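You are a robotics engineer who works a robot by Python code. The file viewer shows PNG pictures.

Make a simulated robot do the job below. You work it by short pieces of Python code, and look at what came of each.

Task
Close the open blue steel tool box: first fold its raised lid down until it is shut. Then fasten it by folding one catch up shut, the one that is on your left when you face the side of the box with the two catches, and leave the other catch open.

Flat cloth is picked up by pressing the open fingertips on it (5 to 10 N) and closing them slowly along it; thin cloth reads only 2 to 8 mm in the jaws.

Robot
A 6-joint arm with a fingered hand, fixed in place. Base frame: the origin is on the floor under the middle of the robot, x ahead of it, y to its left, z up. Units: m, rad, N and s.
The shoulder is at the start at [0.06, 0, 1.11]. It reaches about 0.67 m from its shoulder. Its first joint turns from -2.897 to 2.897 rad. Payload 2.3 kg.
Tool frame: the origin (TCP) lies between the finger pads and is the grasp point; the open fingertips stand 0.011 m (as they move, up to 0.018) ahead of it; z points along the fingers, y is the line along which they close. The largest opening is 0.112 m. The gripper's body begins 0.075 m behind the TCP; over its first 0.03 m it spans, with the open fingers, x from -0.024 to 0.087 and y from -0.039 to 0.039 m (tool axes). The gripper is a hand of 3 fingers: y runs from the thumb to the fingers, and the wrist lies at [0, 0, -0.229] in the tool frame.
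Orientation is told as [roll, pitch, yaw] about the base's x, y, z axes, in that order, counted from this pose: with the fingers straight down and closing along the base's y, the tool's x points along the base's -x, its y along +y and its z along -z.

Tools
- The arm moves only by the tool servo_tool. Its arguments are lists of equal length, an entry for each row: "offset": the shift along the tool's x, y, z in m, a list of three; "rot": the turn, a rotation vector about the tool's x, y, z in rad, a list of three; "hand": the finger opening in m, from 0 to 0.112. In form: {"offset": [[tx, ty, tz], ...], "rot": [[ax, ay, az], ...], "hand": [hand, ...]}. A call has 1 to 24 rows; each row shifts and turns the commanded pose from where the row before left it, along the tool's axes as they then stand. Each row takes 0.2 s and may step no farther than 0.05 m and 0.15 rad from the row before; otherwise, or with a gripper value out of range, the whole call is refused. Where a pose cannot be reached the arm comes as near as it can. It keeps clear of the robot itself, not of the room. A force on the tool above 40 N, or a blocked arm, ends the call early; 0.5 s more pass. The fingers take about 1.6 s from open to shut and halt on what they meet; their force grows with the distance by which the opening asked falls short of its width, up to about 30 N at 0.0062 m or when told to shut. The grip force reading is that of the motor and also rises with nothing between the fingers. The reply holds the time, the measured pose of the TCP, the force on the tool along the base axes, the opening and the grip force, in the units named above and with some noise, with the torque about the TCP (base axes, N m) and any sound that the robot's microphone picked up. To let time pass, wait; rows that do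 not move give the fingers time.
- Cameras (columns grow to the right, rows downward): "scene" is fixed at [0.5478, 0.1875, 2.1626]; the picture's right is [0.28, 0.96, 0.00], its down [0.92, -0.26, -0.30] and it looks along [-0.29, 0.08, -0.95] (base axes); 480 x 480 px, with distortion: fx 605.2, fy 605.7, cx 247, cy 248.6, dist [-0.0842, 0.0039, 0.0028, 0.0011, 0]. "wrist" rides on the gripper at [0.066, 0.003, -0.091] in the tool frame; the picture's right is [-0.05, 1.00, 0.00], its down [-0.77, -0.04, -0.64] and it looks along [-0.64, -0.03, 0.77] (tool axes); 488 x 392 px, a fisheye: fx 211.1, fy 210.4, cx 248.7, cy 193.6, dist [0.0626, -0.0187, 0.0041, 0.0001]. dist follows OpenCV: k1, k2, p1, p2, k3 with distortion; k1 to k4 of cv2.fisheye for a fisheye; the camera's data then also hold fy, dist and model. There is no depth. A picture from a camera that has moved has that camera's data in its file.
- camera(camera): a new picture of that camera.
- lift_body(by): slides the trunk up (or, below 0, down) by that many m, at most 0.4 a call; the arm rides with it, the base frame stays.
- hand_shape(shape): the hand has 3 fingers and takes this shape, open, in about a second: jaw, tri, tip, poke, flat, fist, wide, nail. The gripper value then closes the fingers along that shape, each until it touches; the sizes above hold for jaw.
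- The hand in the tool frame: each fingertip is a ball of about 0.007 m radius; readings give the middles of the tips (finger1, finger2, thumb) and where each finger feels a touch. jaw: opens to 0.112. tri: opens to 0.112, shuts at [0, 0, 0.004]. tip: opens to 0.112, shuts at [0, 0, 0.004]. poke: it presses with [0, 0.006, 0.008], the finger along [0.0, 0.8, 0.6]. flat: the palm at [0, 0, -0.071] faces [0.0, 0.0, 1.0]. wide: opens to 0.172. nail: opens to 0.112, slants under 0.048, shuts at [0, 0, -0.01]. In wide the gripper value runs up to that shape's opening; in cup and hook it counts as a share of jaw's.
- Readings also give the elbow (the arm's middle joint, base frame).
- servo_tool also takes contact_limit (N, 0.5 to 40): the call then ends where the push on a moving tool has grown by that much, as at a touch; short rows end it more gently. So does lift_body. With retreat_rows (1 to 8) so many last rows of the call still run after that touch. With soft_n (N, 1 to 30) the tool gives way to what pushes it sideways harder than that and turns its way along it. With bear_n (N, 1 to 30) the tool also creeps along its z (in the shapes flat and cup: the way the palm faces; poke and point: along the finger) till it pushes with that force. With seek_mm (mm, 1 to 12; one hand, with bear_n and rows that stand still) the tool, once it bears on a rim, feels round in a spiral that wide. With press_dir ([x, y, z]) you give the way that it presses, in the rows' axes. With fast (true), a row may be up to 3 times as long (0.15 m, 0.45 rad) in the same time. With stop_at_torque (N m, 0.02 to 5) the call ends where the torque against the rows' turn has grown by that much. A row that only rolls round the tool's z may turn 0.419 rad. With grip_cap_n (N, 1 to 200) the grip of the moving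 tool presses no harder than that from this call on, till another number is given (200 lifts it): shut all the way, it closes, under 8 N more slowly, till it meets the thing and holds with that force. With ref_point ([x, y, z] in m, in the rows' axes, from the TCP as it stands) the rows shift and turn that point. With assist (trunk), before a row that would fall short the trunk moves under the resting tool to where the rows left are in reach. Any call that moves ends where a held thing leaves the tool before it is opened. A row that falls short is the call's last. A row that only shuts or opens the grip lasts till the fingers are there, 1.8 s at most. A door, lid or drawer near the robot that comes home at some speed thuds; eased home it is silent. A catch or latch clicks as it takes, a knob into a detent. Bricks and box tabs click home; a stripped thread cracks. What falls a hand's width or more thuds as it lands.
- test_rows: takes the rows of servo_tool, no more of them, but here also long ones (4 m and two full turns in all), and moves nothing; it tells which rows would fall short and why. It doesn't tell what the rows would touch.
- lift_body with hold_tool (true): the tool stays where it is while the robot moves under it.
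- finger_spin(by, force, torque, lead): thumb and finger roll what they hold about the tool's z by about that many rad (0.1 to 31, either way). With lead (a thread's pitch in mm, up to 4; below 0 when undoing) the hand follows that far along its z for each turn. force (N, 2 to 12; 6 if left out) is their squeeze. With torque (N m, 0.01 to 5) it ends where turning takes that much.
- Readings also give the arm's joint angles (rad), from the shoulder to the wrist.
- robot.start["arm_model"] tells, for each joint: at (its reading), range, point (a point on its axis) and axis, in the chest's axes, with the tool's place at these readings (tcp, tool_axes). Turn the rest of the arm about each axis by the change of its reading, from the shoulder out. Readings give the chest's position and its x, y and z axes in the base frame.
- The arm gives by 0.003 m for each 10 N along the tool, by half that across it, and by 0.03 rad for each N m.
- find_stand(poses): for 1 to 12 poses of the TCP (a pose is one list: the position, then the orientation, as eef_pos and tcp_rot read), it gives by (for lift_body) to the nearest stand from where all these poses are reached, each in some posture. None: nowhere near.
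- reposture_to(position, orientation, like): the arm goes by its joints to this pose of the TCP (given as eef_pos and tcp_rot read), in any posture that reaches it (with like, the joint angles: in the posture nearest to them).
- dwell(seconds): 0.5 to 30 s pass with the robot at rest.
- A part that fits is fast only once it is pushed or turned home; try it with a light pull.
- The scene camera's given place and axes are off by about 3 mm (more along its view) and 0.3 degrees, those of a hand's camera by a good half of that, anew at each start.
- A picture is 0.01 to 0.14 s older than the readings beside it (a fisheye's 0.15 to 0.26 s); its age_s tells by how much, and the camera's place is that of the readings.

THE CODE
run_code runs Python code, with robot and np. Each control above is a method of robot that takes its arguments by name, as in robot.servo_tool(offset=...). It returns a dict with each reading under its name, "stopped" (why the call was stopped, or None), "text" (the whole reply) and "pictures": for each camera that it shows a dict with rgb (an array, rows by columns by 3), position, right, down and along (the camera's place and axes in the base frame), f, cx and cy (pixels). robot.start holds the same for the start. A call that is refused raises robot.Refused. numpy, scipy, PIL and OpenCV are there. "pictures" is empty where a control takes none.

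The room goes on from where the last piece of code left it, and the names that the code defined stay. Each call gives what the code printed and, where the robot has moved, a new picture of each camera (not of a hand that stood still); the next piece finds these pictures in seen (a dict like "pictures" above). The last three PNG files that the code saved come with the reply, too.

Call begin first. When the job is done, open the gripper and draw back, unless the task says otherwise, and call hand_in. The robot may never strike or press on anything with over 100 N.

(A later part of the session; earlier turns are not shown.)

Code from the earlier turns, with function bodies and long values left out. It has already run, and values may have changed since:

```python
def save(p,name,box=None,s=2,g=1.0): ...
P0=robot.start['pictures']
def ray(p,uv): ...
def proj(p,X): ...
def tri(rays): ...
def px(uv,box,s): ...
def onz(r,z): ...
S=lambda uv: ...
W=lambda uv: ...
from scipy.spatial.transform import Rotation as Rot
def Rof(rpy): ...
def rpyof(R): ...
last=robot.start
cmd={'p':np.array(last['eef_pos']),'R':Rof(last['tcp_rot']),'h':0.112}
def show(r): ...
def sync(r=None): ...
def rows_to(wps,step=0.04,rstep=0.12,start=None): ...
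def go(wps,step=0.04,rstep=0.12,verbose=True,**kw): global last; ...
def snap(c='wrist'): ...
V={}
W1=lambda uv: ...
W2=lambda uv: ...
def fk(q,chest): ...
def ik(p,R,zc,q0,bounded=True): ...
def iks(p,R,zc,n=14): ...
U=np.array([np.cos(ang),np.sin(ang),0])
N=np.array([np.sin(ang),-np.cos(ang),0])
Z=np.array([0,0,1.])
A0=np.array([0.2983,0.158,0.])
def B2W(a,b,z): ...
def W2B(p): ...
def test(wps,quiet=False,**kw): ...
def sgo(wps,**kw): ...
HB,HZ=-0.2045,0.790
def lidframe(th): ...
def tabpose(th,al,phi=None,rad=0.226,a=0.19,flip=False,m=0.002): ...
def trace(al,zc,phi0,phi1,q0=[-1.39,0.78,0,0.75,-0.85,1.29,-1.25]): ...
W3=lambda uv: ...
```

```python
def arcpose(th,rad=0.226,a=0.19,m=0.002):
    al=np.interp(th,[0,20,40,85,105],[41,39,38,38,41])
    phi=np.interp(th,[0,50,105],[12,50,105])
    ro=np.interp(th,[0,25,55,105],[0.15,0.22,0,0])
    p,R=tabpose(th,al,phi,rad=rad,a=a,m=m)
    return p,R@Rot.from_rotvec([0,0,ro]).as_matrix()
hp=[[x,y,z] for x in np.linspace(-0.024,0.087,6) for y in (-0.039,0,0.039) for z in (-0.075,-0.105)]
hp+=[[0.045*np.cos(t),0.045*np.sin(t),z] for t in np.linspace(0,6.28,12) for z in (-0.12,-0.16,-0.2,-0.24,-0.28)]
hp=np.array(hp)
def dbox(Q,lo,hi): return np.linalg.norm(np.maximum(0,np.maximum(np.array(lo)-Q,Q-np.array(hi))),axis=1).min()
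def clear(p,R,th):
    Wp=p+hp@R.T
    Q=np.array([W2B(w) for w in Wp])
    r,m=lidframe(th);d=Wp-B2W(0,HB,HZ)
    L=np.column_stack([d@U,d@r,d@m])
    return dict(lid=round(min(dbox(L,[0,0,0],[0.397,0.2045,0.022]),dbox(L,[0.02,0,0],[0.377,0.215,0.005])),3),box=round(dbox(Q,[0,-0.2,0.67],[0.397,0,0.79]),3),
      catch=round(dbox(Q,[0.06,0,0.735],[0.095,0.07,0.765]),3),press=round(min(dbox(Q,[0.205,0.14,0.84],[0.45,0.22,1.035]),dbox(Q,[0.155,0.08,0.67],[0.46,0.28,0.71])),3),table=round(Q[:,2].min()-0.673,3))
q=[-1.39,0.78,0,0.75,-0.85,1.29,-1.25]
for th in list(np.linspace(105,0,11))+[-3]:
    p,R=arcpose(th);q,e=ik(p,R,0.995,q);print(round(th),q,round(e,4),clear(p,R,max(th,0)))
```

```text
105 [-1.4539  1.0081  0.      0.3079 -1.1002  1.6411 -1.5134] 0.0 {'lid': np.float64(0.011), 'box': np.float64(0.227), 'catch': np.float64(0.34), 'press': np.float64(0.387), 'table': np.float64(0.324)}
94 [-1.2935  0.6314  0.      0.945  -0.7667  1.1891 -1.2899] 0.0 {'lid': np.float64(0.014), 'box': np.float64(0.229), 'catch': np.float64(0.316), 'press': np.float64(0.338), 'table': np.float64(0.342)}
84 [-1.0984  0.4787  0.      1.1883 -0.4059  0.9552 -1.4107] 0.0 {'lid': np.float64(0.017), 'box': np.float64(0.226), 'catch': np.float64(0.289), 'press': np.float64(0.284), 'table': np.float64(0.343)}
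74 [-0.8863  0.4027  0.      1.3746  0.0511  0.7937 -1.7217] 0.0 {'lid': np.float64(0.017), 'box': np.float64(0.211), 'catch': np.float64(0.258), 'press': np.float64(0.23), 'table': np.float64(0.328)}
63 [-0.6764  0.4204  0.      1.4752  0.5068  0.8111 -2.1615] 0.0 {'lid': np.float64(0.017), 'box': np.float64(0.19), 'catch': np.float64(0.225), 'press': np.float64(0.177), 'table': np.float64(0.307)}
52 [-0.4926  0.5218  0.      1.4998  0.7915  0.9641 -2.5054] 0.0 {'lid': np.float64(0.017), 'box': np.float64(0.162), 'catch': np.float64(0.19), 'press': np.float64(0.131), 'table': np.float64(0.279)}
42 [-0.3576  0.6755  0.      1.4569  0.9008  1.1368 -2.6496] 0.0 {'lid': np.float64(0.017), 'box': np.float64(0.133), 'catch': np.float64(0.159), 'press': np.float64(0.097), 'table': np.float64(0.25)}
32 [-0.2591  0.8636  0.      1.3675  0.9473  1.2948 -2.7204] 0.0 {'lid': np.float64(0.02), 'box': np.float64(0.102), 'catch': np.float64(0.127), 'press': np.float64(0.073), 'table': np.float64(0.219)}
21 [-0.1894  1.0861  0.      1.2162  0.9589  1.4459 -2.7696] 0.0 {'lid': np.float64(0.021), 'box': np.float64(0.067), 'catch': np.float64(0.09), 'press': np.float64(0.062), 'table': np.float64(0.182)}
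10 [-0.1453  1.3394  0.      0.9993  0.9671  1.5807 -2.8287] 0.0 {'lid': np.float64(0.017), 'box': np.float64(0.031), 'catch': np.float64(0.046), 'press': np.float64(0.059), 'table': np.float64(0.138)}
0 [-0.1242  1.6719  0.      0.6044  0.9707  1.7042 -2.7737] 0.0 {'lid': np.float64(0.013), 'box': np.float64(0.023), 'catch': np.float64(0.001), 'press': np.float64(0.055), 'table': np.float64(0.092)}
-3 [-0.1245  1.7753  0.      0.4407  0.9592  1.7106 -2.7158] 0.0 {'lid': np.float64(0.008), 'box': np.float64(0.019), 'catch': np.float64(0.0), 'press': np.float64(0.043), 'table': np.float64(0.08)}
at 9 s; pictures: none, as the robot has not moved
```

```python
def arcpose(th,rad=0.226,a=0.19,m=0.002):
    al=np.interp(th,[0,20,40,85,105],[41,39,38,38,39])
    phi=np.interp(th,[0,50,105],[18,50,103])
    ro=np.interp(th,[0,25,55,105],[0.36,0.28,0,0])
    p,R=tabpose(th,al,phi,rad=rad,a=a,m=m)
    return p,R@Rot.from_rotvec([0,0,ro]).as_matrix()
for th in (20,10,0,-2):
    p,R=arcpose(th);q,e=ik(p,R,0.96,[-0.12,1.4,0,0.9,0.97,1.6,-2.7]);print(round(th),q,round(e,4),{k:float(v) for k,v in clear(p,R,max(th,0)).items()})
p,R=arcpose(105)
pre=p-0.05*R[:,2]
print(W2B(pre))
sgo([(pre+[0,0,0.015],R,0.06),(pre,R,0.06)],step=0.02,rstep=0.1)
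robot.dwell(seconds=0.5)
V[4]=snap()
save(V[4],'a.png',None,3,0.7)
```

```text
20 [-0.1957  0.9702  0.      1.2526  0.9195  1.4214 -2.6125] 0.0 {'lid': 0.016, 'box': 0.069, 'catch': 0.093, 'press': 0.062, 'table': 0.185}
10 [-0.155   1.1662  0.      1.1365  0.9553  1.5155 -2.6568] 0.0 {'lid': 0.012, 'box': 0.036, 'catch': 0.055, 'press': 0.059, 'table': 0.144}
0 [-0.1335  1.3872  0.      0.9616  0.9826  1.6046 -2.6539] 0.0 {'lid': 0.009, 'box': 0.018, 'catch': 0.014, 'press': 0.059, 'table': 0.096}
-2 [-0.1336  1.4196  0.      0.9316  0.9834  1.6042 -2.6562] 0.0 {'lid': 0.015, 'box': 0.018, 'catch': 0.008, 'press': 0.051, 'table': 0.088}
[ 0.1585 -0.2737  1.0456]
{'stopped': None, 't': 10.8, 'eef_pos': [0.2164, 0.4646, 1.0444], 'tcp_rot': [-0.28, -0.655, 0.962], 'ft_force': [0.9, -0.4, 0.1], 'wrist_torque': [0.03, 0.02, 0.02], 'width': 0.0589, 'finger_force': 0.1, 'joint angles': [-1.496, 0.757, 0.0, 1.126, -1.019, 1.112, -0.904], 'elbow': [0.0758, 0.179, 1.2544], 'chest position': [-0.0013, 0.0036, 1.1101]}
at 11 s; pictures: scene, wrist, a.png
```

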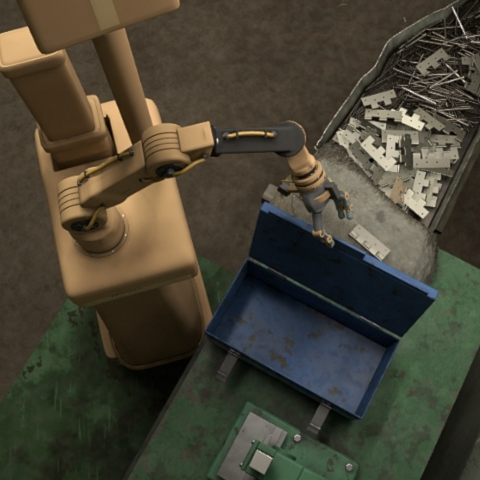

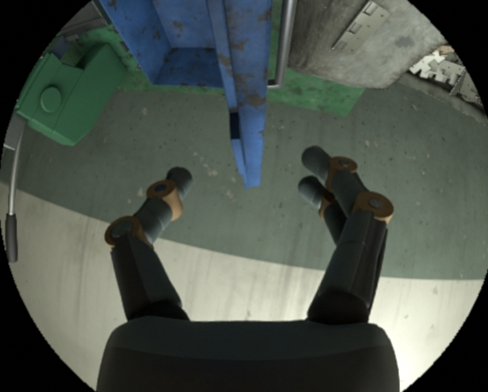

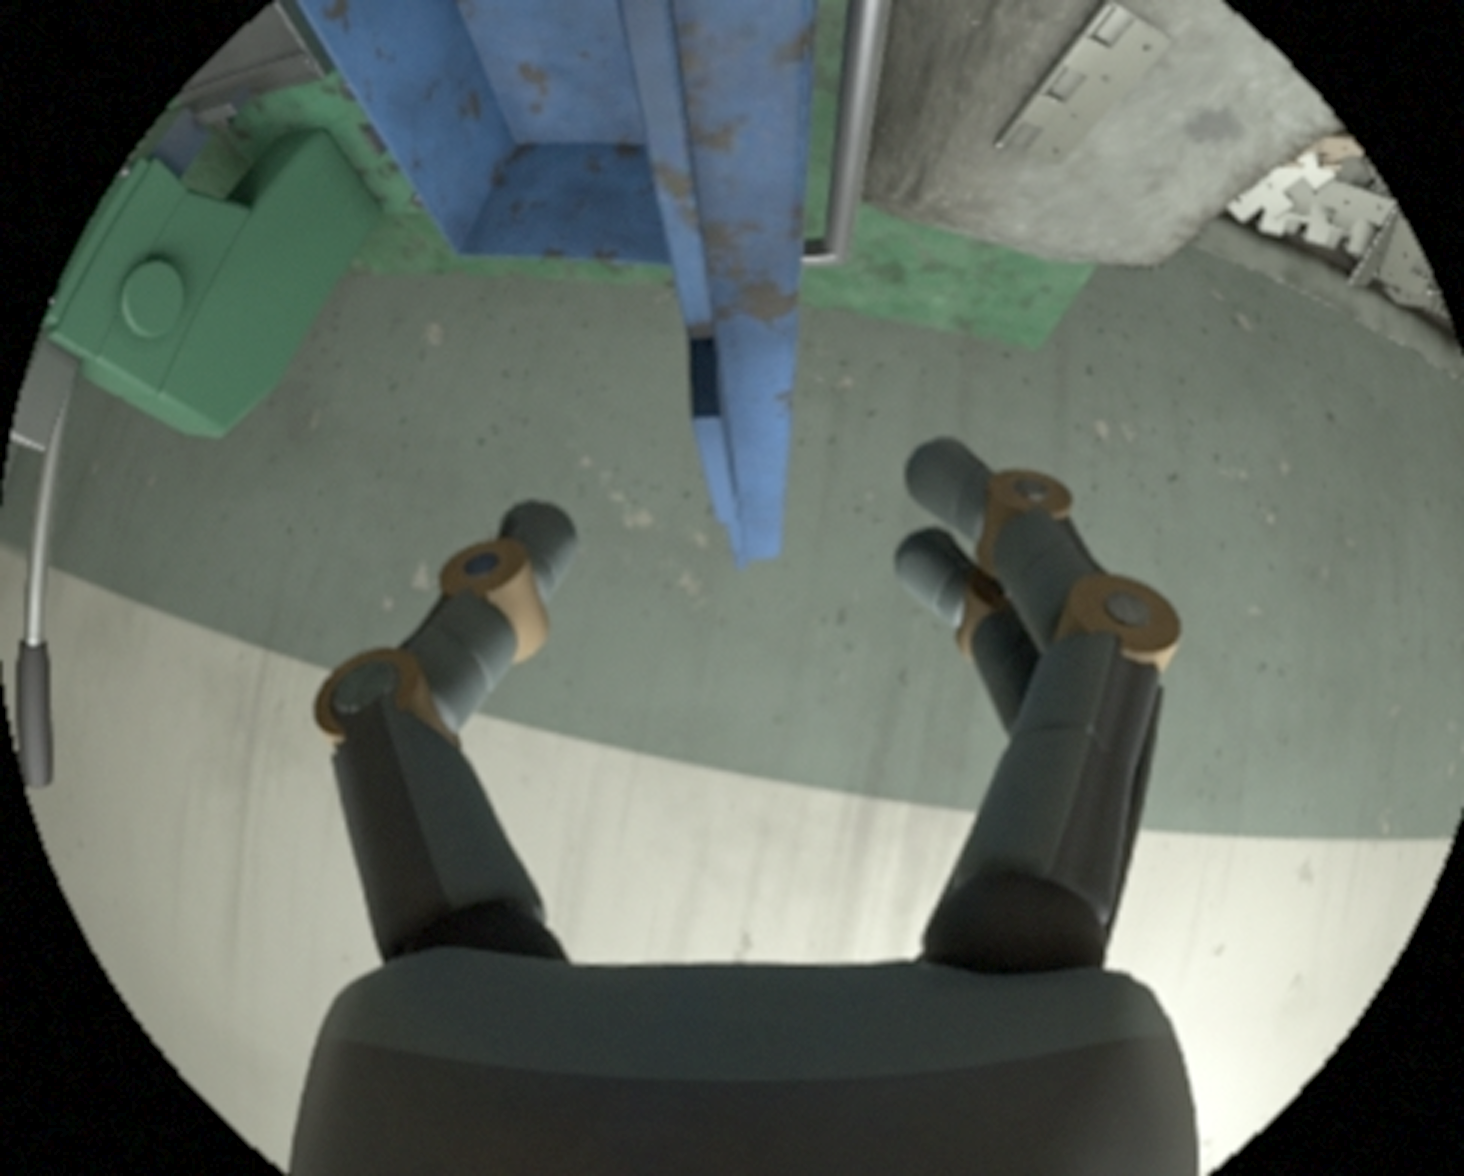

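```python
W4=lambda uv: ray(V[4],px(uv,(0,0),3))
def lidco(x,th=105):
    r,m=lidframe(th);d=x-B2W(0,HB,HZ);return np.array([d@U,d@r,d@m])
for k,rs in {'tab in':[W4((692,417)),W3((828,652)),W2((868,823))],'tab out':[W4((721,415)),W3((845,650))],'root':[W4((688,338)),W3((813,618)),W2((860,789))],
 'ledge near':[W3((816,154)),S((355,167))],'lid corner in':[W3((801,76)),W1((1155,396)),S((322,160))],'lid corner out':[W3((890,77)),W1((1188,394)),S((338,127))],
 'B':[W3((666,113)),W1((918,276)),W2((957,369))],'A':[W3((338,177)),W1((616,288)),W2((750,125))],'D':[W3((494,657)),W1((680,692)),W4((458,254)),S((726,994))],
 'hinge':[W3((680,209)),W1((920,352)),W2((897,418)),S((355,393))]}.items():
    x,e=tri(rs);print(k,W2B(x),lidco(x),e)
```

```text
tab in [ 0.1622 -0.2602  1.0206] [ 0.1622  0.2371 -0.0059] [0.001, 0.0015, 0.0006]
tab out [ 0.164  -0.2656  1.0179] [0.164  0.236  0.0001] [0.0009, 0.0009]
root [ 0.1622 -0.2558  1.0027] [ 0.1622  0.2187 -0.0055] [0.0006, 0.0006, 0.0006]
ledge near [ 0.0188 -0.2562  0.9926] [ 0.0188  0.209  -0.0025] [0.0011, 0.0011]
lid corner in [-0.0003 -0.2535  0.9861] [-0.0003  0.2021 -0.0034] [0.0021, 0.0002, 0.0022]
lid corner out [-0.0013 -0.2758  0.981 ] [-0.0013  0.2029  0.0194] [0.0016, 0.0011, 0.001]
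B [-0.0006 -0.1959  0.7952] [-0.0006  0.0028 -0.0096] [0.0007, 0.0021, 0.0021]
A [-0.0008  0.0006  0.7977] [-0.0008 -0.0456 -0.2001] [0.0006, 0.0009, 0.0003]
D [0.3961 0.0011 0.7952] [ 0.3961 -0.0482 -0.1999] [0.0025, 0.002, 0.0016, 0.0009]
hinge [ 0.0537 -0.201   0.7918] [ 0.0537  0.0008 -0.0038] [0.0022, 0.001, 0.0008, 0.0032]
at 11 s; pictures: none, as the robot has not moved
```

```python
HB,HZ=-0.2035,0.793
AP=lambda th,**k: arcpose(th,**{**dict(rad=0.224,a=0.192,m=0.003),**k})
p,R=AP(104)
go([(p-0.03*R[:,2],R,0.04)],step=0.02,contact_limit=4)
go([(p,R,0.04)],step=0.01,contact_limit=4)
if not last['stopped']:
    go([(p,R,0.028),(p,R,0.018),(p,R,0.018)])
    print(last['fingertips'], last['text'])
V[5]=snap()
save(V[5],'a.png',(120,50,400,280),4,0.7)
```

```text
{'stopped': None, 't': 12.6, 'eef_pos': [0.2315, 0.4668, 1.0317], 'tcp_rot': [-0.272, -0.659, 0.958], 'ft_force': [0.7, 0.7, -0.1], 'wrist_torque': [-0.03, 0.02, 0.02], 'width': 0.0396, 'finger_force': 0.0, 'joint angles': [-1.454, 0.784, 0.0, 1.138, -1.004, 1.037, -0.883], 'elbow': [0.0821, 0.1802, 1.2526], 'chest position': [-0.0013, 0.0036, 1.1101]}
{'stopped': None, 't': 14.3, 'eef_pos': [0.2507, 0.4783, 1.0086], 'tcp_rot': [-0.265, -0.663, 0.955], 'ft_force': [-1.0, -0.2, 0.2], 'wrist_torque': [-0.02, 0.02, 0.0], 'width': 0.0408, 'finger_force': 0.1, 'joint angles': [-1.414, 0.887, 0.0, 1.052, -0.995, 0.988, -0.881], 'elbow': [0.0901, 0.194, 1.2365], 'chest position': [-0.0013, 0.0036, 1.1101]}
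{'stopped': None, 't': 15.9, 'eef_pos': [0.2499, 0.4799, 1.0099], 'tcp_rot': [-0.268, -0.666, 0.956], 'ft_force': [-0.4, 0.1, 0.4], 'wrist_torque': [0.03, 0.0, -0.02], 'width': 0.0162, 'finger_force': 0.0, 'joint angles': [-1.417, 0.887, 0.0, 1.047, -0.995, 0.993, -0.883], 'elbow': [0.0878, 0.1908, 1.2328], 'chest position': [-0.0013, 0.0036, 1.1101]}
[[0.0102, 0.0149, 0.0054], [-0.0093, 0.015, 0.0049], [0.0, -0.0158, 0.0036]] t: 15.9
eef_pos: [0.2499, 0.4799, 1.0099]
tcp_rot: [-0.268, -0.666, 0.956]
ft_force: [-0.4, 0.1, 0.4]
mean force: [0.22, 0.08, -0.23]
wrist_torque: [0.03, 0.0, -0.02]
width: 0.0162
finger_force: 0.0
shape: jaw
fingertips: [[0.0102, 0.0149, 0.0054], [-0.0093, 0.015, 0.0049], [0.0, -0.0158, 0.0036]]
joint angles: [-1.417, 0.887, 0.0, 1.047, -0.995, 0.993, -0.883]
elbow: [0.0878, 0.1908, 1.2328]
joints allow a turn about the tool's z of: [3.84, -2.094]
trunk travel left (down, up): [-0.465, 0.125]
chest position: [-0.0013, 0.0036, 1.1101]
chest axes: [[1.0, 0.0, 0.001], [0.0, 1.0, -0.0025], [-0.001, 0.0025, 1.0]]
at 16 s; pictures: scene, wrist, a.png
```

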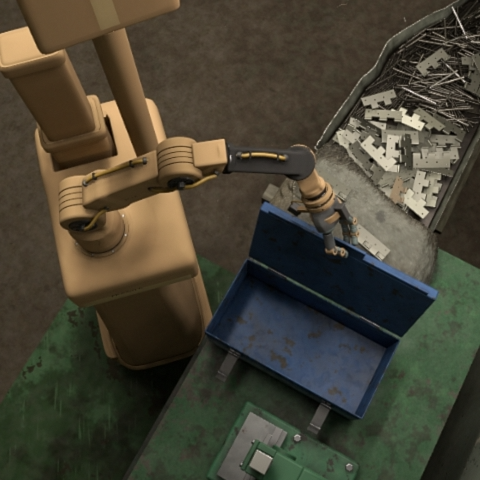

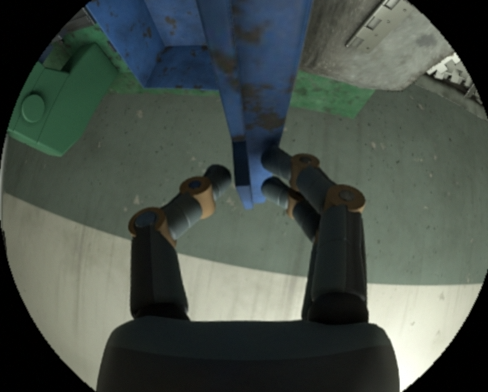

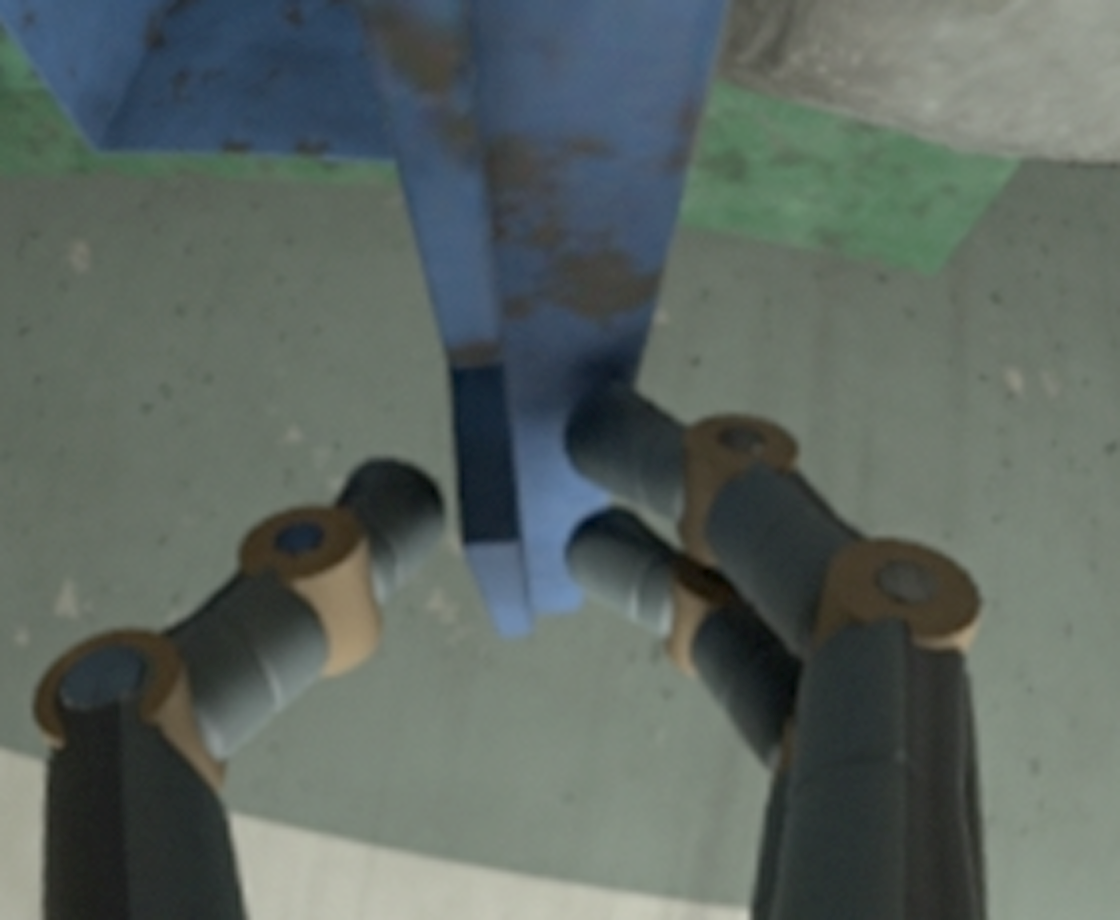

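```python
def arc(t0,t1,d=2.0,h=0.018,lim=8,**k):
    n=int(np.ceil(abs(t1-t0)/d))
    wps=[(*AP(t,**k),h) for t in np.linspace(t0,t1,n+1)[1:]]
    assert test(wps,True)
    r=go(wps,contact_limit=lim)
    for l in r['text'].split('\n'):
        if 'sound' in l or 'heard' in l: print(l)
    r2=robot.dwell(seconds=0.6); print('F',r2['ft_force'],W2B(np.array(r2['eef_pos'])),lidco(np.array(r2['eef_pos']),t1))
    return r
r=arc(104,85)
V[6]=snap();save(V[6],'a.png',(120,50,400,280),3,0.7)
if not r['stopped']:
    r=arc(85,68)
    V[7]=snap();save(V[7],'b.png',(120,50,400,280),3,0.7)
```

```text
{'stopped': None, 't': 19.4, 'eef_pos': [0.2997, 0.4251, 1.0172], 'tcp_rot': [0.133, -0.659, 0.708], 'ft_force': [-0.6, 0.6, 1.4], 'wrist_torque': [-0.01, 0.06, -0.03], 'width': 0.0171, 'finger_force': 0.0, 'joint angles': [-1.11, 0.583, 0.0, 1.552, -0.438, 0.419, -1.045], 'elbow': [0.1284, 0.134, 1.2871], 'chest position': [-0.0012, 0.0031, 1.1101]}
F [0.0, 0.6, 2.0] [ 0.19   -0.1875  1.0173] [0.19   0.2248 0.0037]
{'stopped': None, 't': 23.2, 'eef_pos': [0.3469, 0.3781, 1.0029], 'tcp_rot': [0.494, -0.606, 0.487], 'ft_force': [1.8, -1.5, 5.8], 'wrist_torque': [0.07, 0.06, -0.01], 'width': 0.0169, 'finger_force': 0.1, 'joint angles': [-0.764, 0.581, 0.0, 1.71, 1.051, 0.412, -2.566], 'elbow': [0.1661, 0.1031, 1.2826], 'chest position': [-0.0003, 0.0019, 1.1102]}
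F [1.9, -1.3, 5.3] [ 0.1903 -0.1209  1.0028] [0.1903 0.2255 0.002 ]
at 24 s; pictures: scene, wrist, a.png, b.png
```

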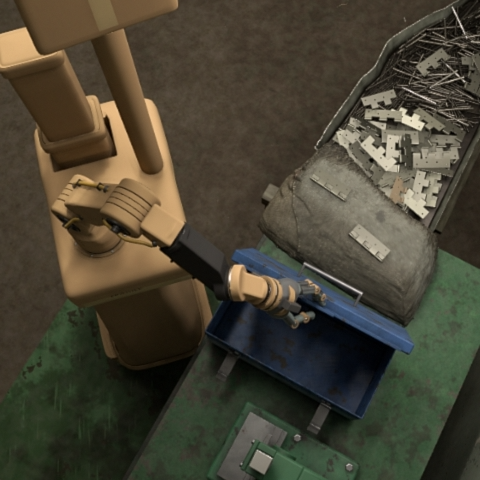

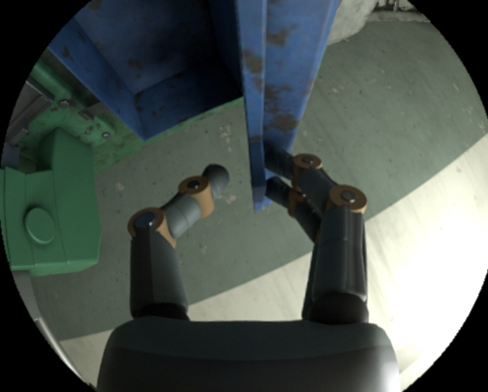

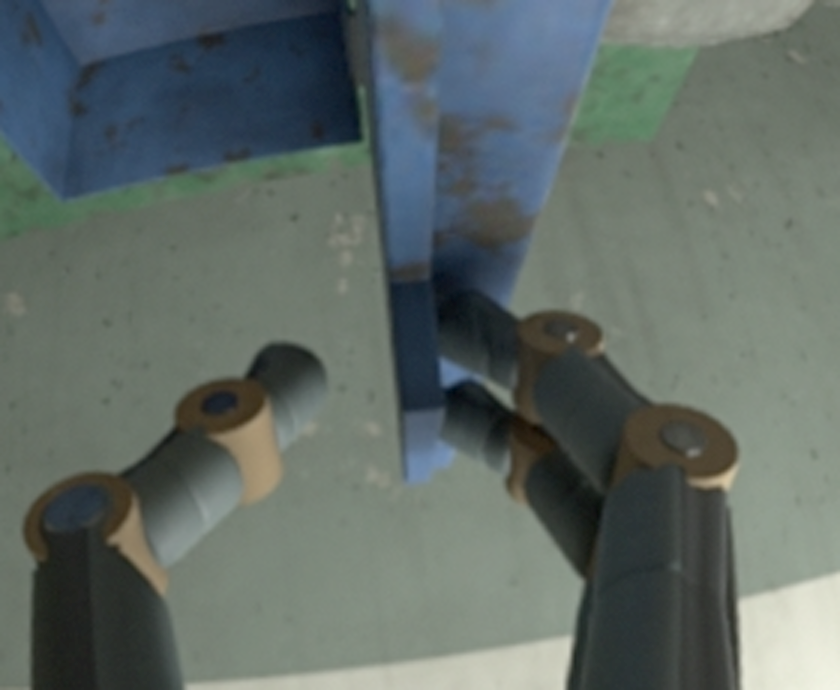

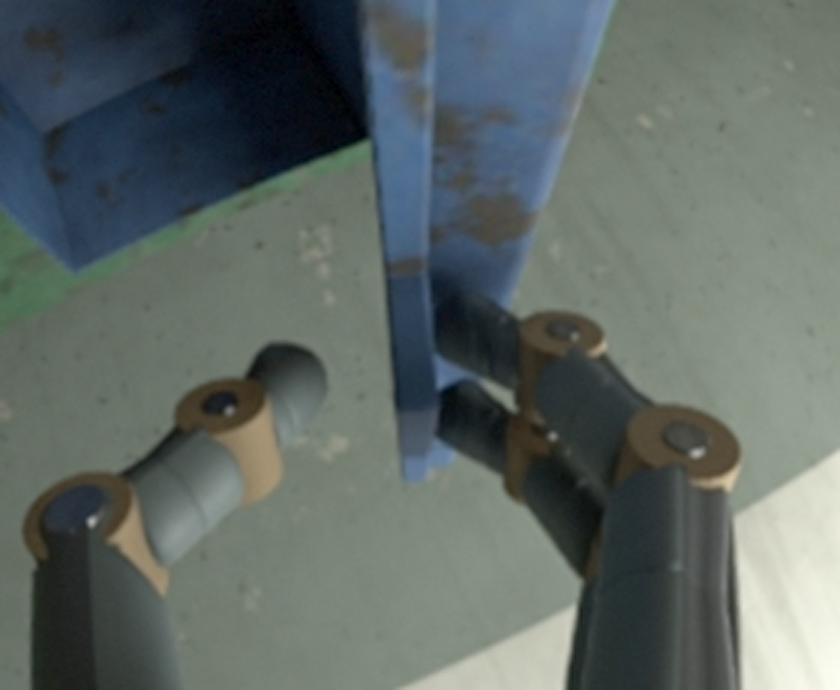

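```python
AP=lambda th,**k: arcpose(th,**{**dict(rad=0.228,a=0.192,m=0.003),**k})
go([(*AP(68),0.018)],contact_limit=8)
print(robot.dwell(seconds=0.6)['ft_force'])
last=robot.lift_body(by=-0.14,hold_tool=True);show(last);sync()
print(robot.dwell(seconds=0.6)['ft_force'],lidco(cmd['p'],68))
V[7]=snap();save(V[7],'b.png',(120,50,400,280),3,0.7)
```

```text
{'stopped': None, 't': 24.3, 'eef_pos': [0.3483, 0.3803, 1.0041], 'tcp_rot': [0.484, -0.598, 0.494], 'ft_force': [0.3, -1.2, 1.4], 'wrist_torque': [-0.02, 0.01, 0.0], 'width': 0.0175, 'finger_force': 0.1, 'joint angles': [-0.768, 0.585, 0.0, 1.688, 0.979, 0.419, -2.492], 'elbow': [0.1705, 0.1068, 1.2849], 'chest position': [-0.0008, 0.0017, 1.1091]}
[0.5, -2.7, 2.0]
{'stopped': None, 't': 27.7, 'eef_pos': [0.3491, 0.381, 1.0041], 'tcp_rot': [0.483, -0.602, 0.492], 'ft_force': [1.3, -1.3, 0.3], 'wrist_torque': [0.05, -0.01, 0.0], 'width': 0.017, 'finger_force': 0.0, 'joint angles': [-0.77, 0.41, 0.0, 1.286, 0.199, 0.935, -1.899], 'elbow': [0.1458, 0.0828, 1.1682], 'chest position': [-0.0005, 0.0007, 0.9694]}
[0.8, -0.7, 0.3] [0.1938 0.2265 0.003 ]
at 28 s; pictures: scene, wrist, b.png
```

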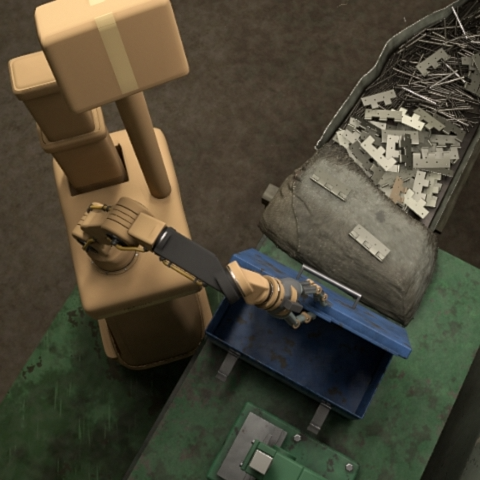

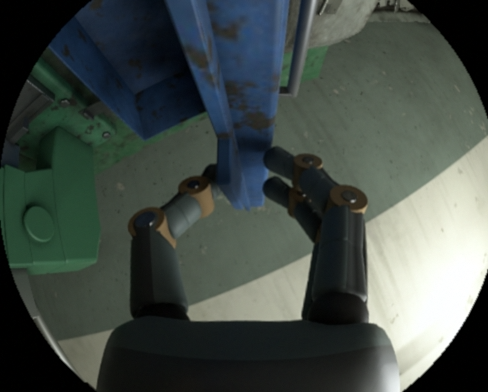

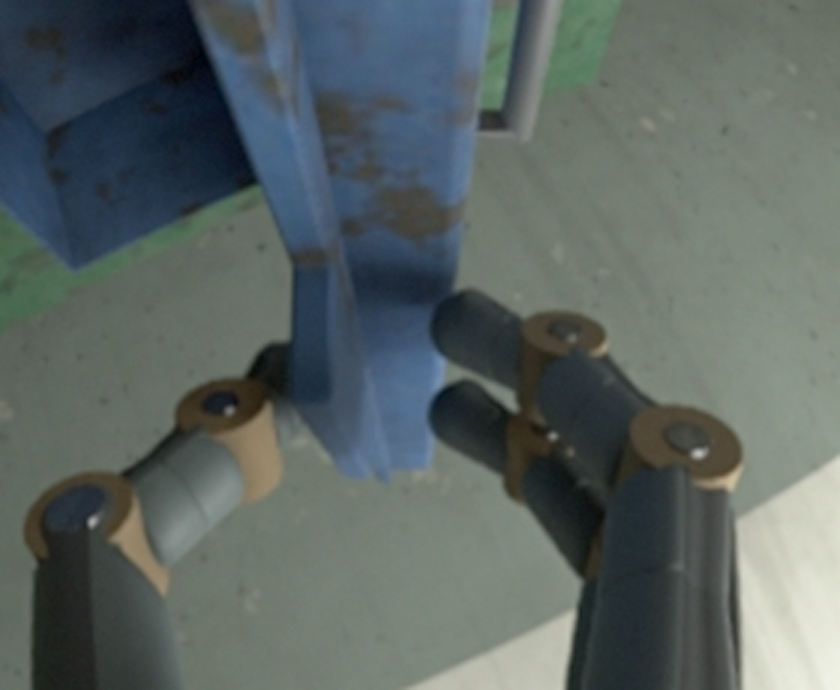

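```python
AP=lambda th,**k: arcpose(th,**{**dict(rad=0.2265,a=0.193,m=0.003),**k})
def ona(r,a):
    t=(a-(r[0]-A0)@U)/(r[1]@U);return r[0]+t*r[1]
print(lidco(ona(ray(V[7],px((295,400),(120,50),3)),0.162),66))
r=arc(68,50)
V[8]=snap();save(V[8],'a.png',(120,50,400,280),3,0.7)
if not r['stopped']:
    r=arc(50,35)
    V[9]=snap();save(V[9],'b.png',(120,50,400,280),3,0.7)
```

```text
[0.162  0.2368 0.0005]
{'stopped': None, 't': 31.7, 'eef_pos': [0.3915, 0.3384, 0.9667], 'tcp_rot': [0.833, -0.454, 0.29], 'ft_force': [0.5, -0.8, -1.3], 'wrist_torque': [-0.03, 0.03, 0.0], 'width': 0.0171, 'finger_force': 0.1, 'joint angles': [-0.454, 0.536, 0.0, 1.389, 0.723, 1.091, -2.429], 'elbow': [0.1886, 0.0616, 1.1498], 'chest position': [-0.0001, 0.0007, 0.9694]}
F [1.1, -0.7, -1.1] [ 0.1936 -0.0613  0.9667] [0.1936 0.2245 0.0027]
{'stopped': None, 't': 35.0, 'eef_pos': [0.4197, 0.3068, 0.9252], 'tcp_rot': [1.018, -0.258, 0.138], 'ft_force': [1.1, -0.7, -1.4], 'wrist_torque': [0.01, 0.01, 0.01], 'width': 0.0173, 'finger_force': 0.1, 'joint angles': [-0.295, 0.728, 0.0, 1.365, 0.867, 1.257, -2.566], 'elbow': [0.2253, 0.0509, 1.12], 'chest position': [0.0004, 0.0021, 0.9704]}
F [0.8, -1.1, -2.1] [ 0.1912 -0.0191  0.9254] [0.1912 0.227  0.0027]
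at 36 s; pictures: scene, wrist, a.png, b.png
```

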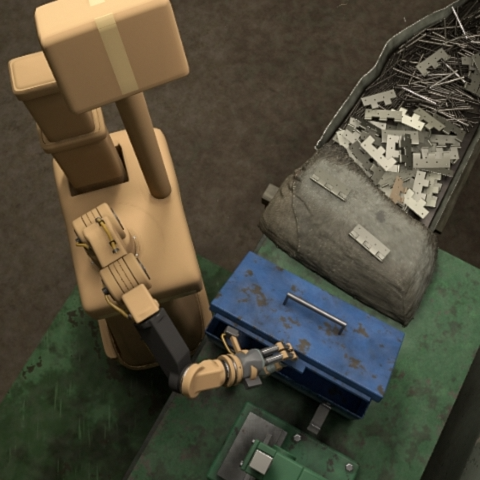

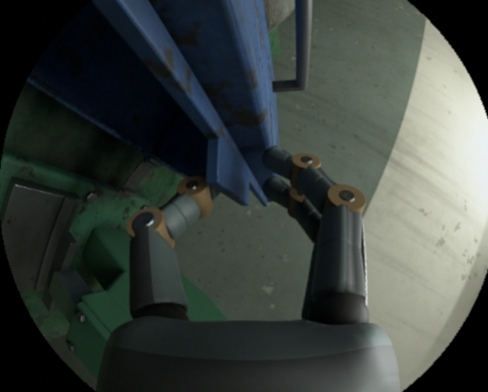

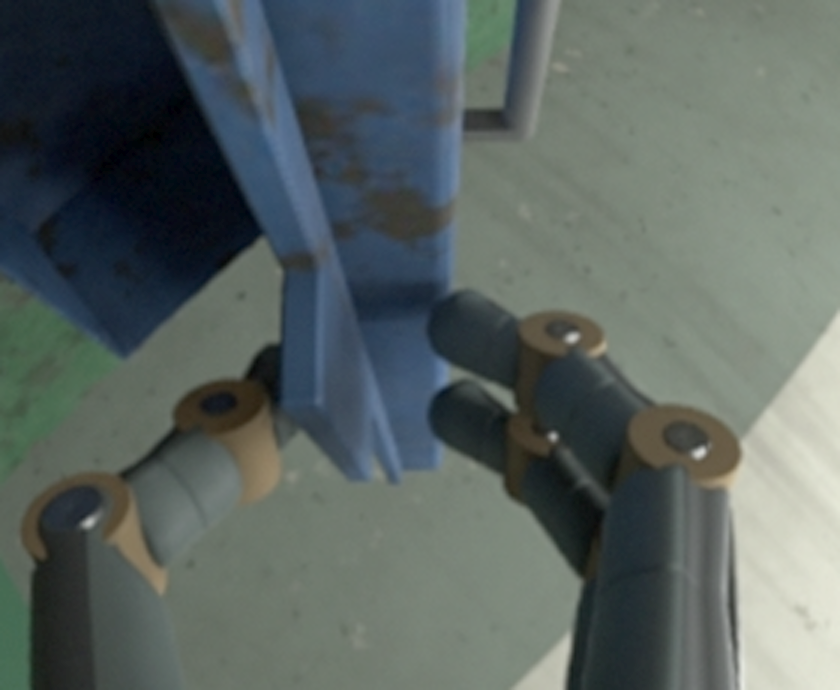

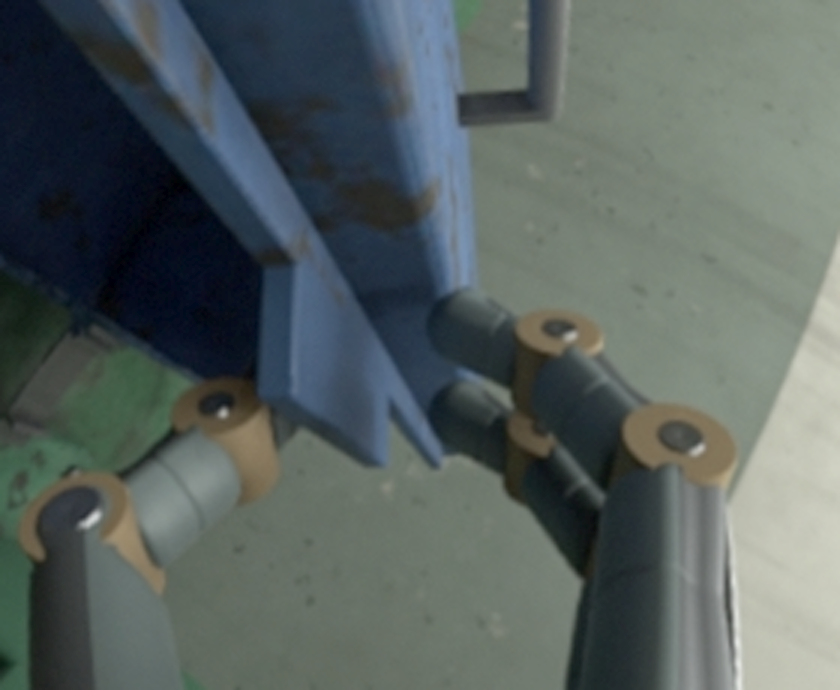

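```python
r=arc(35,20)
V[8]=snap();save(V[8],'a.png',None,2,0.7)
if not r['stopped']:
    r=arc(20,10,lim=5)
    V[9]=snap();save(V[9],'b.png',None,2,0.7)
    save(snap('scene'),'c.png',(130,230,430,480),3,0.75)
```

```text
{'stopped': None, 't': 38.5, 'eef_pos': [0.4416, 0.288, 0.8738], 'tcp_rot': [1.155, -0.053, 0.059], 'ft_force': [0.3, 0.5, -2.0], 'wrist_torque': [0.0, 0.02, -0.02], 'width': 0.0185, 'finger_force': 0.0, 'joint angles': [-0.197, 1.004, 0.0, 1.208, 0.909, 1.426, -2.597], 'elbow': [0.2638, 0.043, 1.0681], 'chest position': [0.0003, 0.0022, 0.9704]}
F [0.5, 0.5, -2.8] [0.1932 0.0098 0.874 ] [0.1932 0.2282 0.0032]
{'stopped': None, 't': 41.1, 'eef_pos': [0.4479, 0.2832, 0.8343], 'tcp_rot': [1.254, 0.042, 0.028], 'ft_force': [0.1, -1.1, -2.1], 'wrist_torque': [0.03, 0.02, 0.04], 'width': 0.017, 'finger_force': 0.1, 'joint angles': [-0.161, 1.203, 0.0, 1.098, 0.967, 1.515, -2.655], 'elbow': [0.2814, 0.0365, 1.0232], 'chest position': [0.0003, 0.002, 0.9704]}
F [-0.6, 0.5, -3.5] [0.1946 0.0172 0.8343] [0.1946 0.2245 0.0024]
at 42 s; pictures: scene, wrist, a.png, b.png, c.png
```

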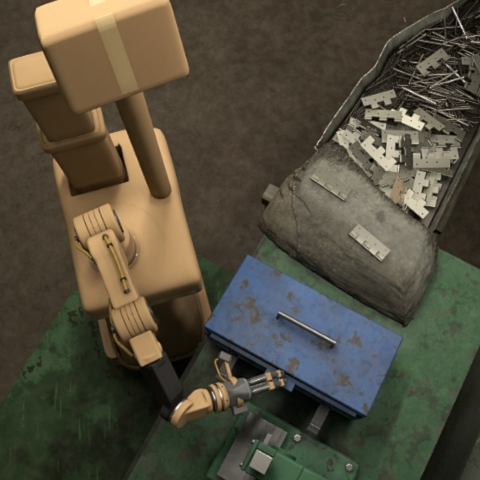

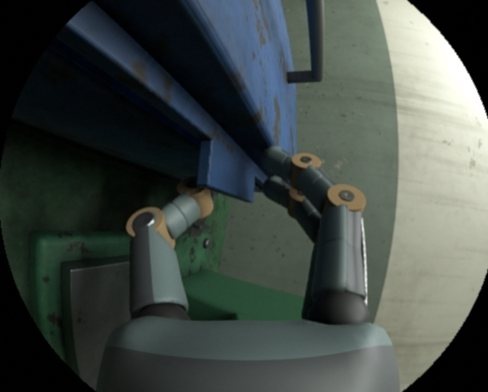

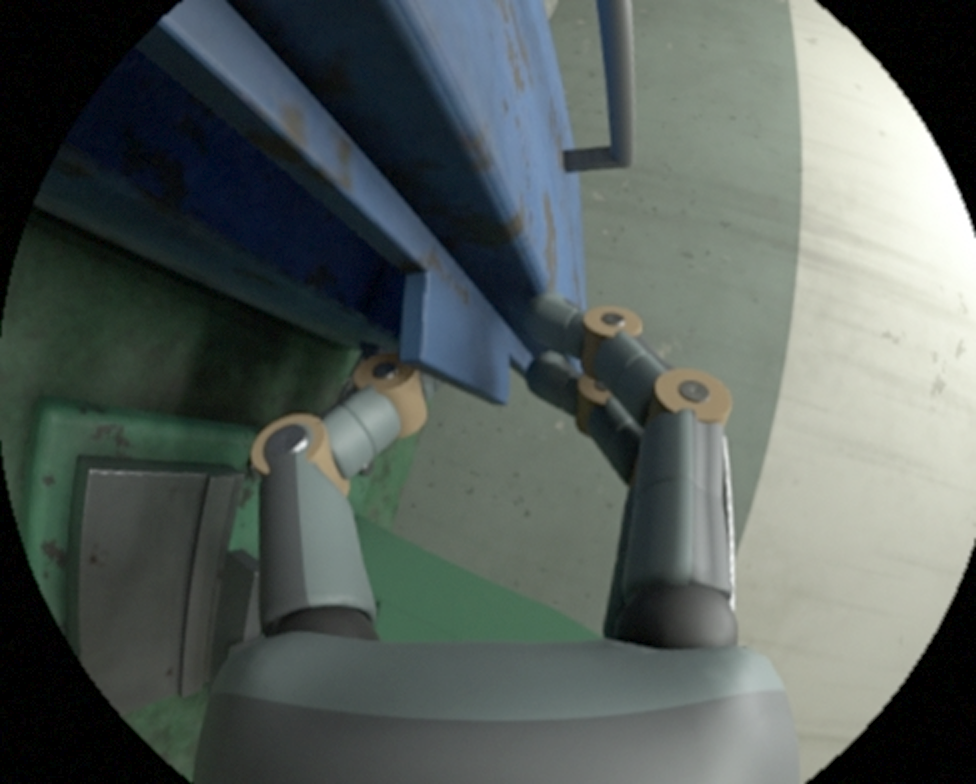

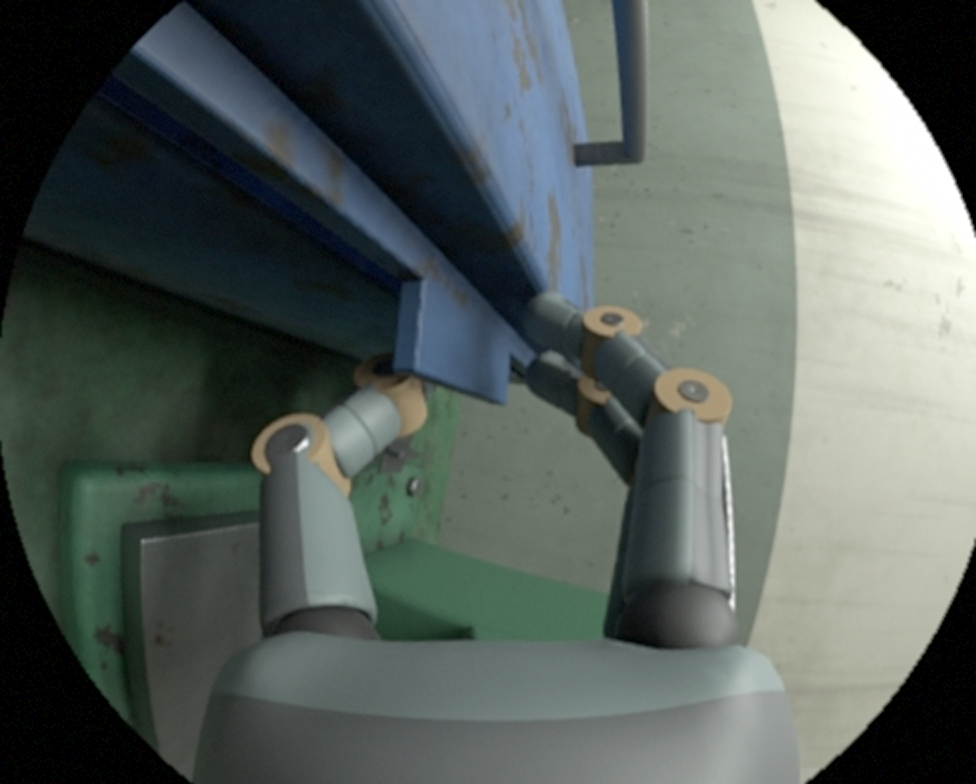

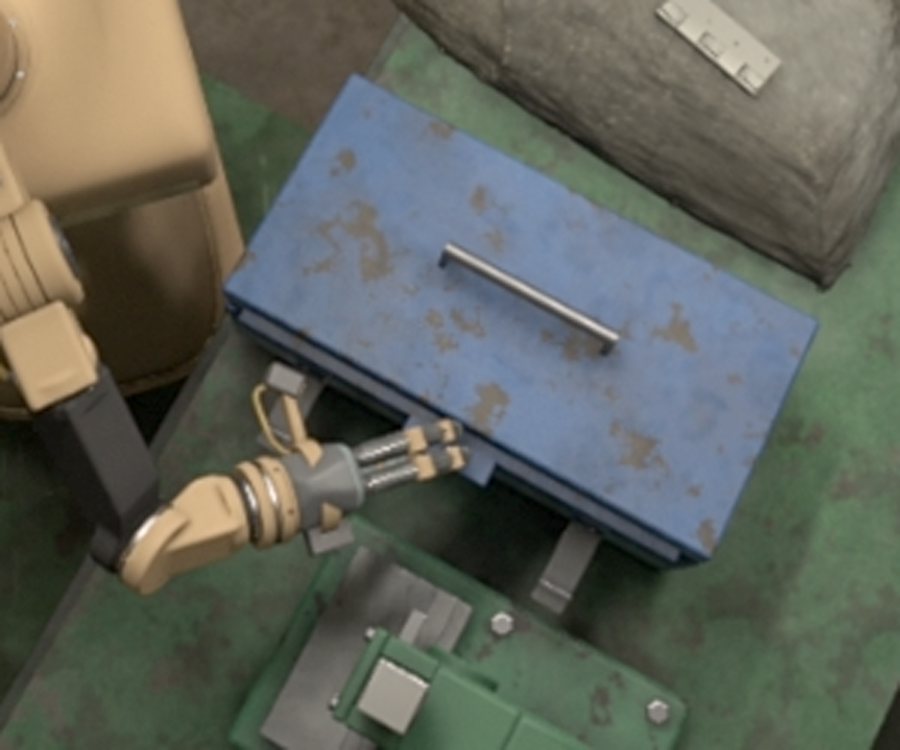

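```python
r=arc(10,4,d=1,lim=6)
if not r['stopped']:
    r=arc(4,0,d=0.5,lim=6)
print(r['text'])
V[9]=snap();save(V[9],'b.png',None,2,0.7)
save(snap('scene'),'c.png',(130,230,430,480),3,0.75)
```

```text
{'stopped': None, 't': 43.4, 'eef_pos': [0.4493, 0.2773, 0.8126], 'tcp_rot': [1.298, 0.097, 0.014], 'ft_force': [0.3, 0.9, -2.6], 'wrist_torque': [0.02, 0.01, -0.05], 'width': 0.0162, 'finger_force': 0.1, 'joint angles': [-0.14, 1.323, 0.0, 1.005, 0.976, 1.567, -2.658], 'elbow': [0.2862, 0.0307, 0.9952], 'chest position': [0.0003, 0.0022, 0.9704]}
F [-0.8, 1.6, -2.7] [0.1914 0.0226 0.8128] [0.1914 0.2269 0.004 ]
{'stopped': None, 't': 46.1, 'eef_pos': [0.4506, 0.2801, 0.7968], 'tcp_rot': [1.334, 0.153, 0.016], 'ft_force': [0.3, -0.4, 1.2], 'wrist_torque': [0.01, 0.03, -0.02], 'width': 0.0183, 'finger_force': 0.2, 'joint angles': [-0.138, 1.436, 0.0, 0.878, 0.974, 1.614, -2.62], 'elbow': [0.2876, 0.0357, 0.972], 'chest position': [0.0001, 0.0018, 0.9704]}
F [0.3, 0.3, 0.6] [0.1939 0.0214 0.7965] [0.1939 0.2249 0.0035]
t: 46.1
eef_pos: [0.4506, 0.2801, 0.7968]
tcp_rot: [1.334, 0.153, 0.016]
ft_force: [0.3, -0.4, 1.2]
wrist_torque: [0.01, 0.03, -0.02]
width: 0.0183
finger_force: 0.2
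shape: jaw
fingertips: [[0.0097, 0.0161, 0.0055], [-0.0104, 0.0159, 0.0056], [0.0004, -0.0171, 0.0027]]
touch: [-, [-0.0107, 0.0109, 0.0062], -]
joint angles: [-0.138, 1.436, 0.0, 0.878, 0.974, 1.614, -2.62]
elbow: [0.2876, 0.0357, 0.972]
joints allow a turn about the tool's z of: [5.585, -0.349]
trunk travel left (down, up): [-0.325, 0.265]
chest position: [0.0001, 0.0018, 0.9704]
chest axes: [[1.0, 0.0, 0.0], [0.0, 1.0, -0.0014], [0.0, 0.0014, 1.0]]
at 47 s; pictures: scene, wrist, b.png, c.png
```

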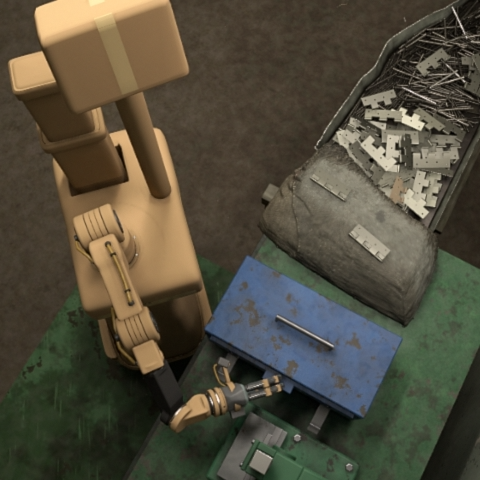

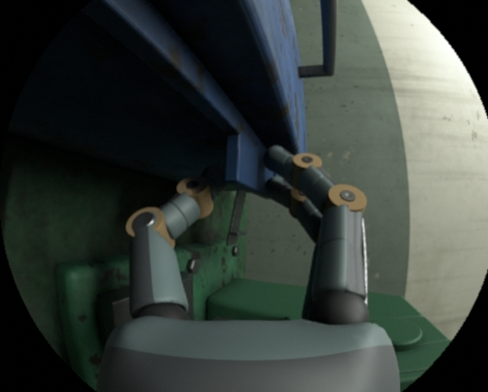

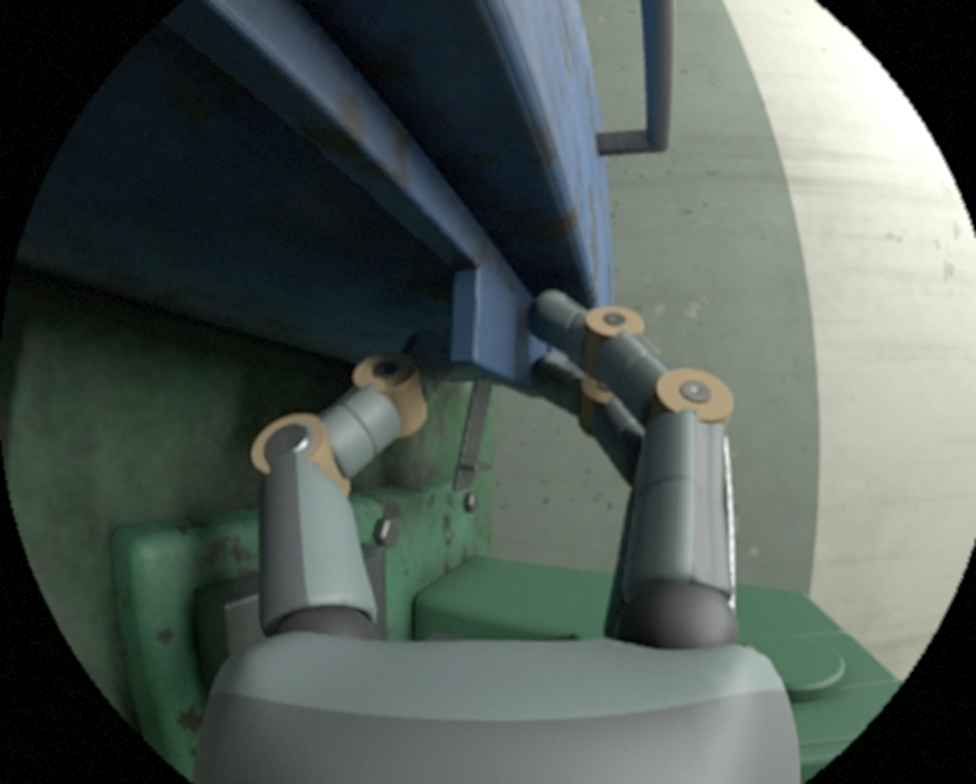

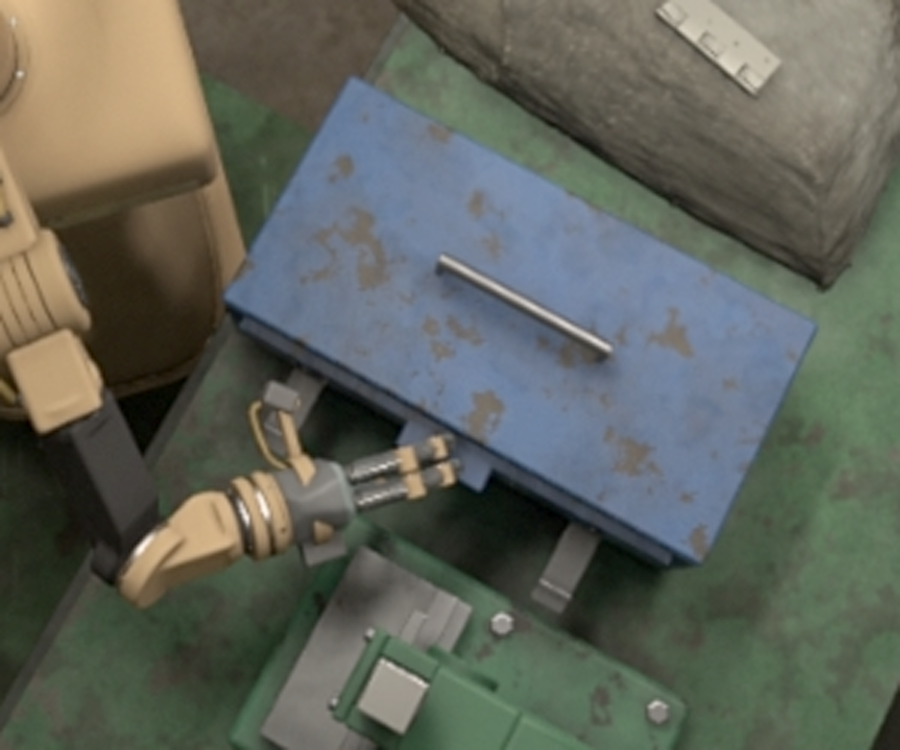

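```python
p,R=cmd['p'].copy(),cmd['R'].copy()
go([(p,R,0.034),(p,R,0.034)])
sgo([(p-0.04*R[:,2]+[0,0,0.003],R,0.034)],step=0.01,contact_limit=4)
def Rc(az,pit,roll=0):
    az,pit=np.deg2rad([az,pit])
    z=(-N*np.cos(az)+U*np.sin(az))*np.cos(pit)-Z*np.sin(pit)
    x=Z-z*(Z@z);x/=np.linalg.norm(x)
    return np.column_stack([x,np.cross(z,x),z])@Rot.from_rotvec([0,0,roll]).as_matrix()
q=last['joint angles']
for pp in (B2W(0.12,0.07,0.85),B2W(0.04,0.09,0.80),B2W(0.075,0.06,0.725),B2W(0.075,0.02,0.80)):
    for az,pit in ((40,25),(30,30)):
        qq,e=ik(pp,Rc(az,pit),0.97,q);print(W2B(pp),az,pit,qq,round(e,4))
```

```text
{'stopped': None, 't': 48.3, 'eef_pos': [0.45, 0.2802, 0.7974], 'tcp_rot': [1.332, 0.153, 0.015], 'ft_force': [0.0, -0.7, 0.4], 'wrist_torque': [0.0, -0.03, -0.01], 'width': 0.0342, 'finger_force': 0.1, 'joint angles': [-0.138, 1.422, 0.0, 0.906, 0.979, 1.609, -2.63], 'elbow': [0.2885, 0.0334, 0.9736], 'chest position': [0.0001, 0.0019, 0.9704]}
{'stopped': None, 't': 50.3, 'eef_pos': [0.4526, 0.2405, 0.8076], 'tcp_rot': [1.332, 0.151, 0.015], 'ft_force': [0.5, 0.7, -0.4], 'wrist_torque': [0.01, -0.04, 0.0], 'width': 0.0342, 'finger_force': 0.0, 'joint angles': [-0.044, 1.379, 0.0, 0.946, 0.876, 1.7, -2.676], 'elbow': [0.2887, 0.0091, 0.9843], 'chest position': [0.0001, 0.0018, 0.9704]}
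[0.12 0.07 0.85] 40 25 [ 0.0371  1.0314  0.      1.2493  0.6596  1.651  -1.1949] 0.0
[0.12 0.07 0.85] 30 30 [-0.0017  1.1663  0.      0.8696  0.3917  1.876  -1.1273] 0.0
[0.04 0.09 0.8 ] 40 25 [ 0.2399  1.0676  0.      1.4723  0.5595  1.6592 -1.4951] 0.0
[0.04 0.09 0.8 ] 30 30 [ 0.1815  1.1151  0.      1.247   0.3492  1.7795 -1.433 ] 0.0
[0.075 0.06  0.725] 40 25 [ 0.1116  1.3337  0.      1.3218  0.7456  1.5168 -1.5151] 0.0
[0.075 0.06  0.725] 30 30 [ 0.0628  1.3756  0.      1.0863  0.5139  1.6169 -1.3978] 0.0
[0.075 0.02  0.8  ] 40 25 [ 0.0344  0.9715  0.      1.723   0.8449  1.4586 -1.5191] 0.0
[0.075 0.02  0.8  ] 30 30 [-0.0115  1.0023  0.      1.512   0.6124  1.532  -1.3861] 0.0
at 50 s; pictures: scene, wrist
```

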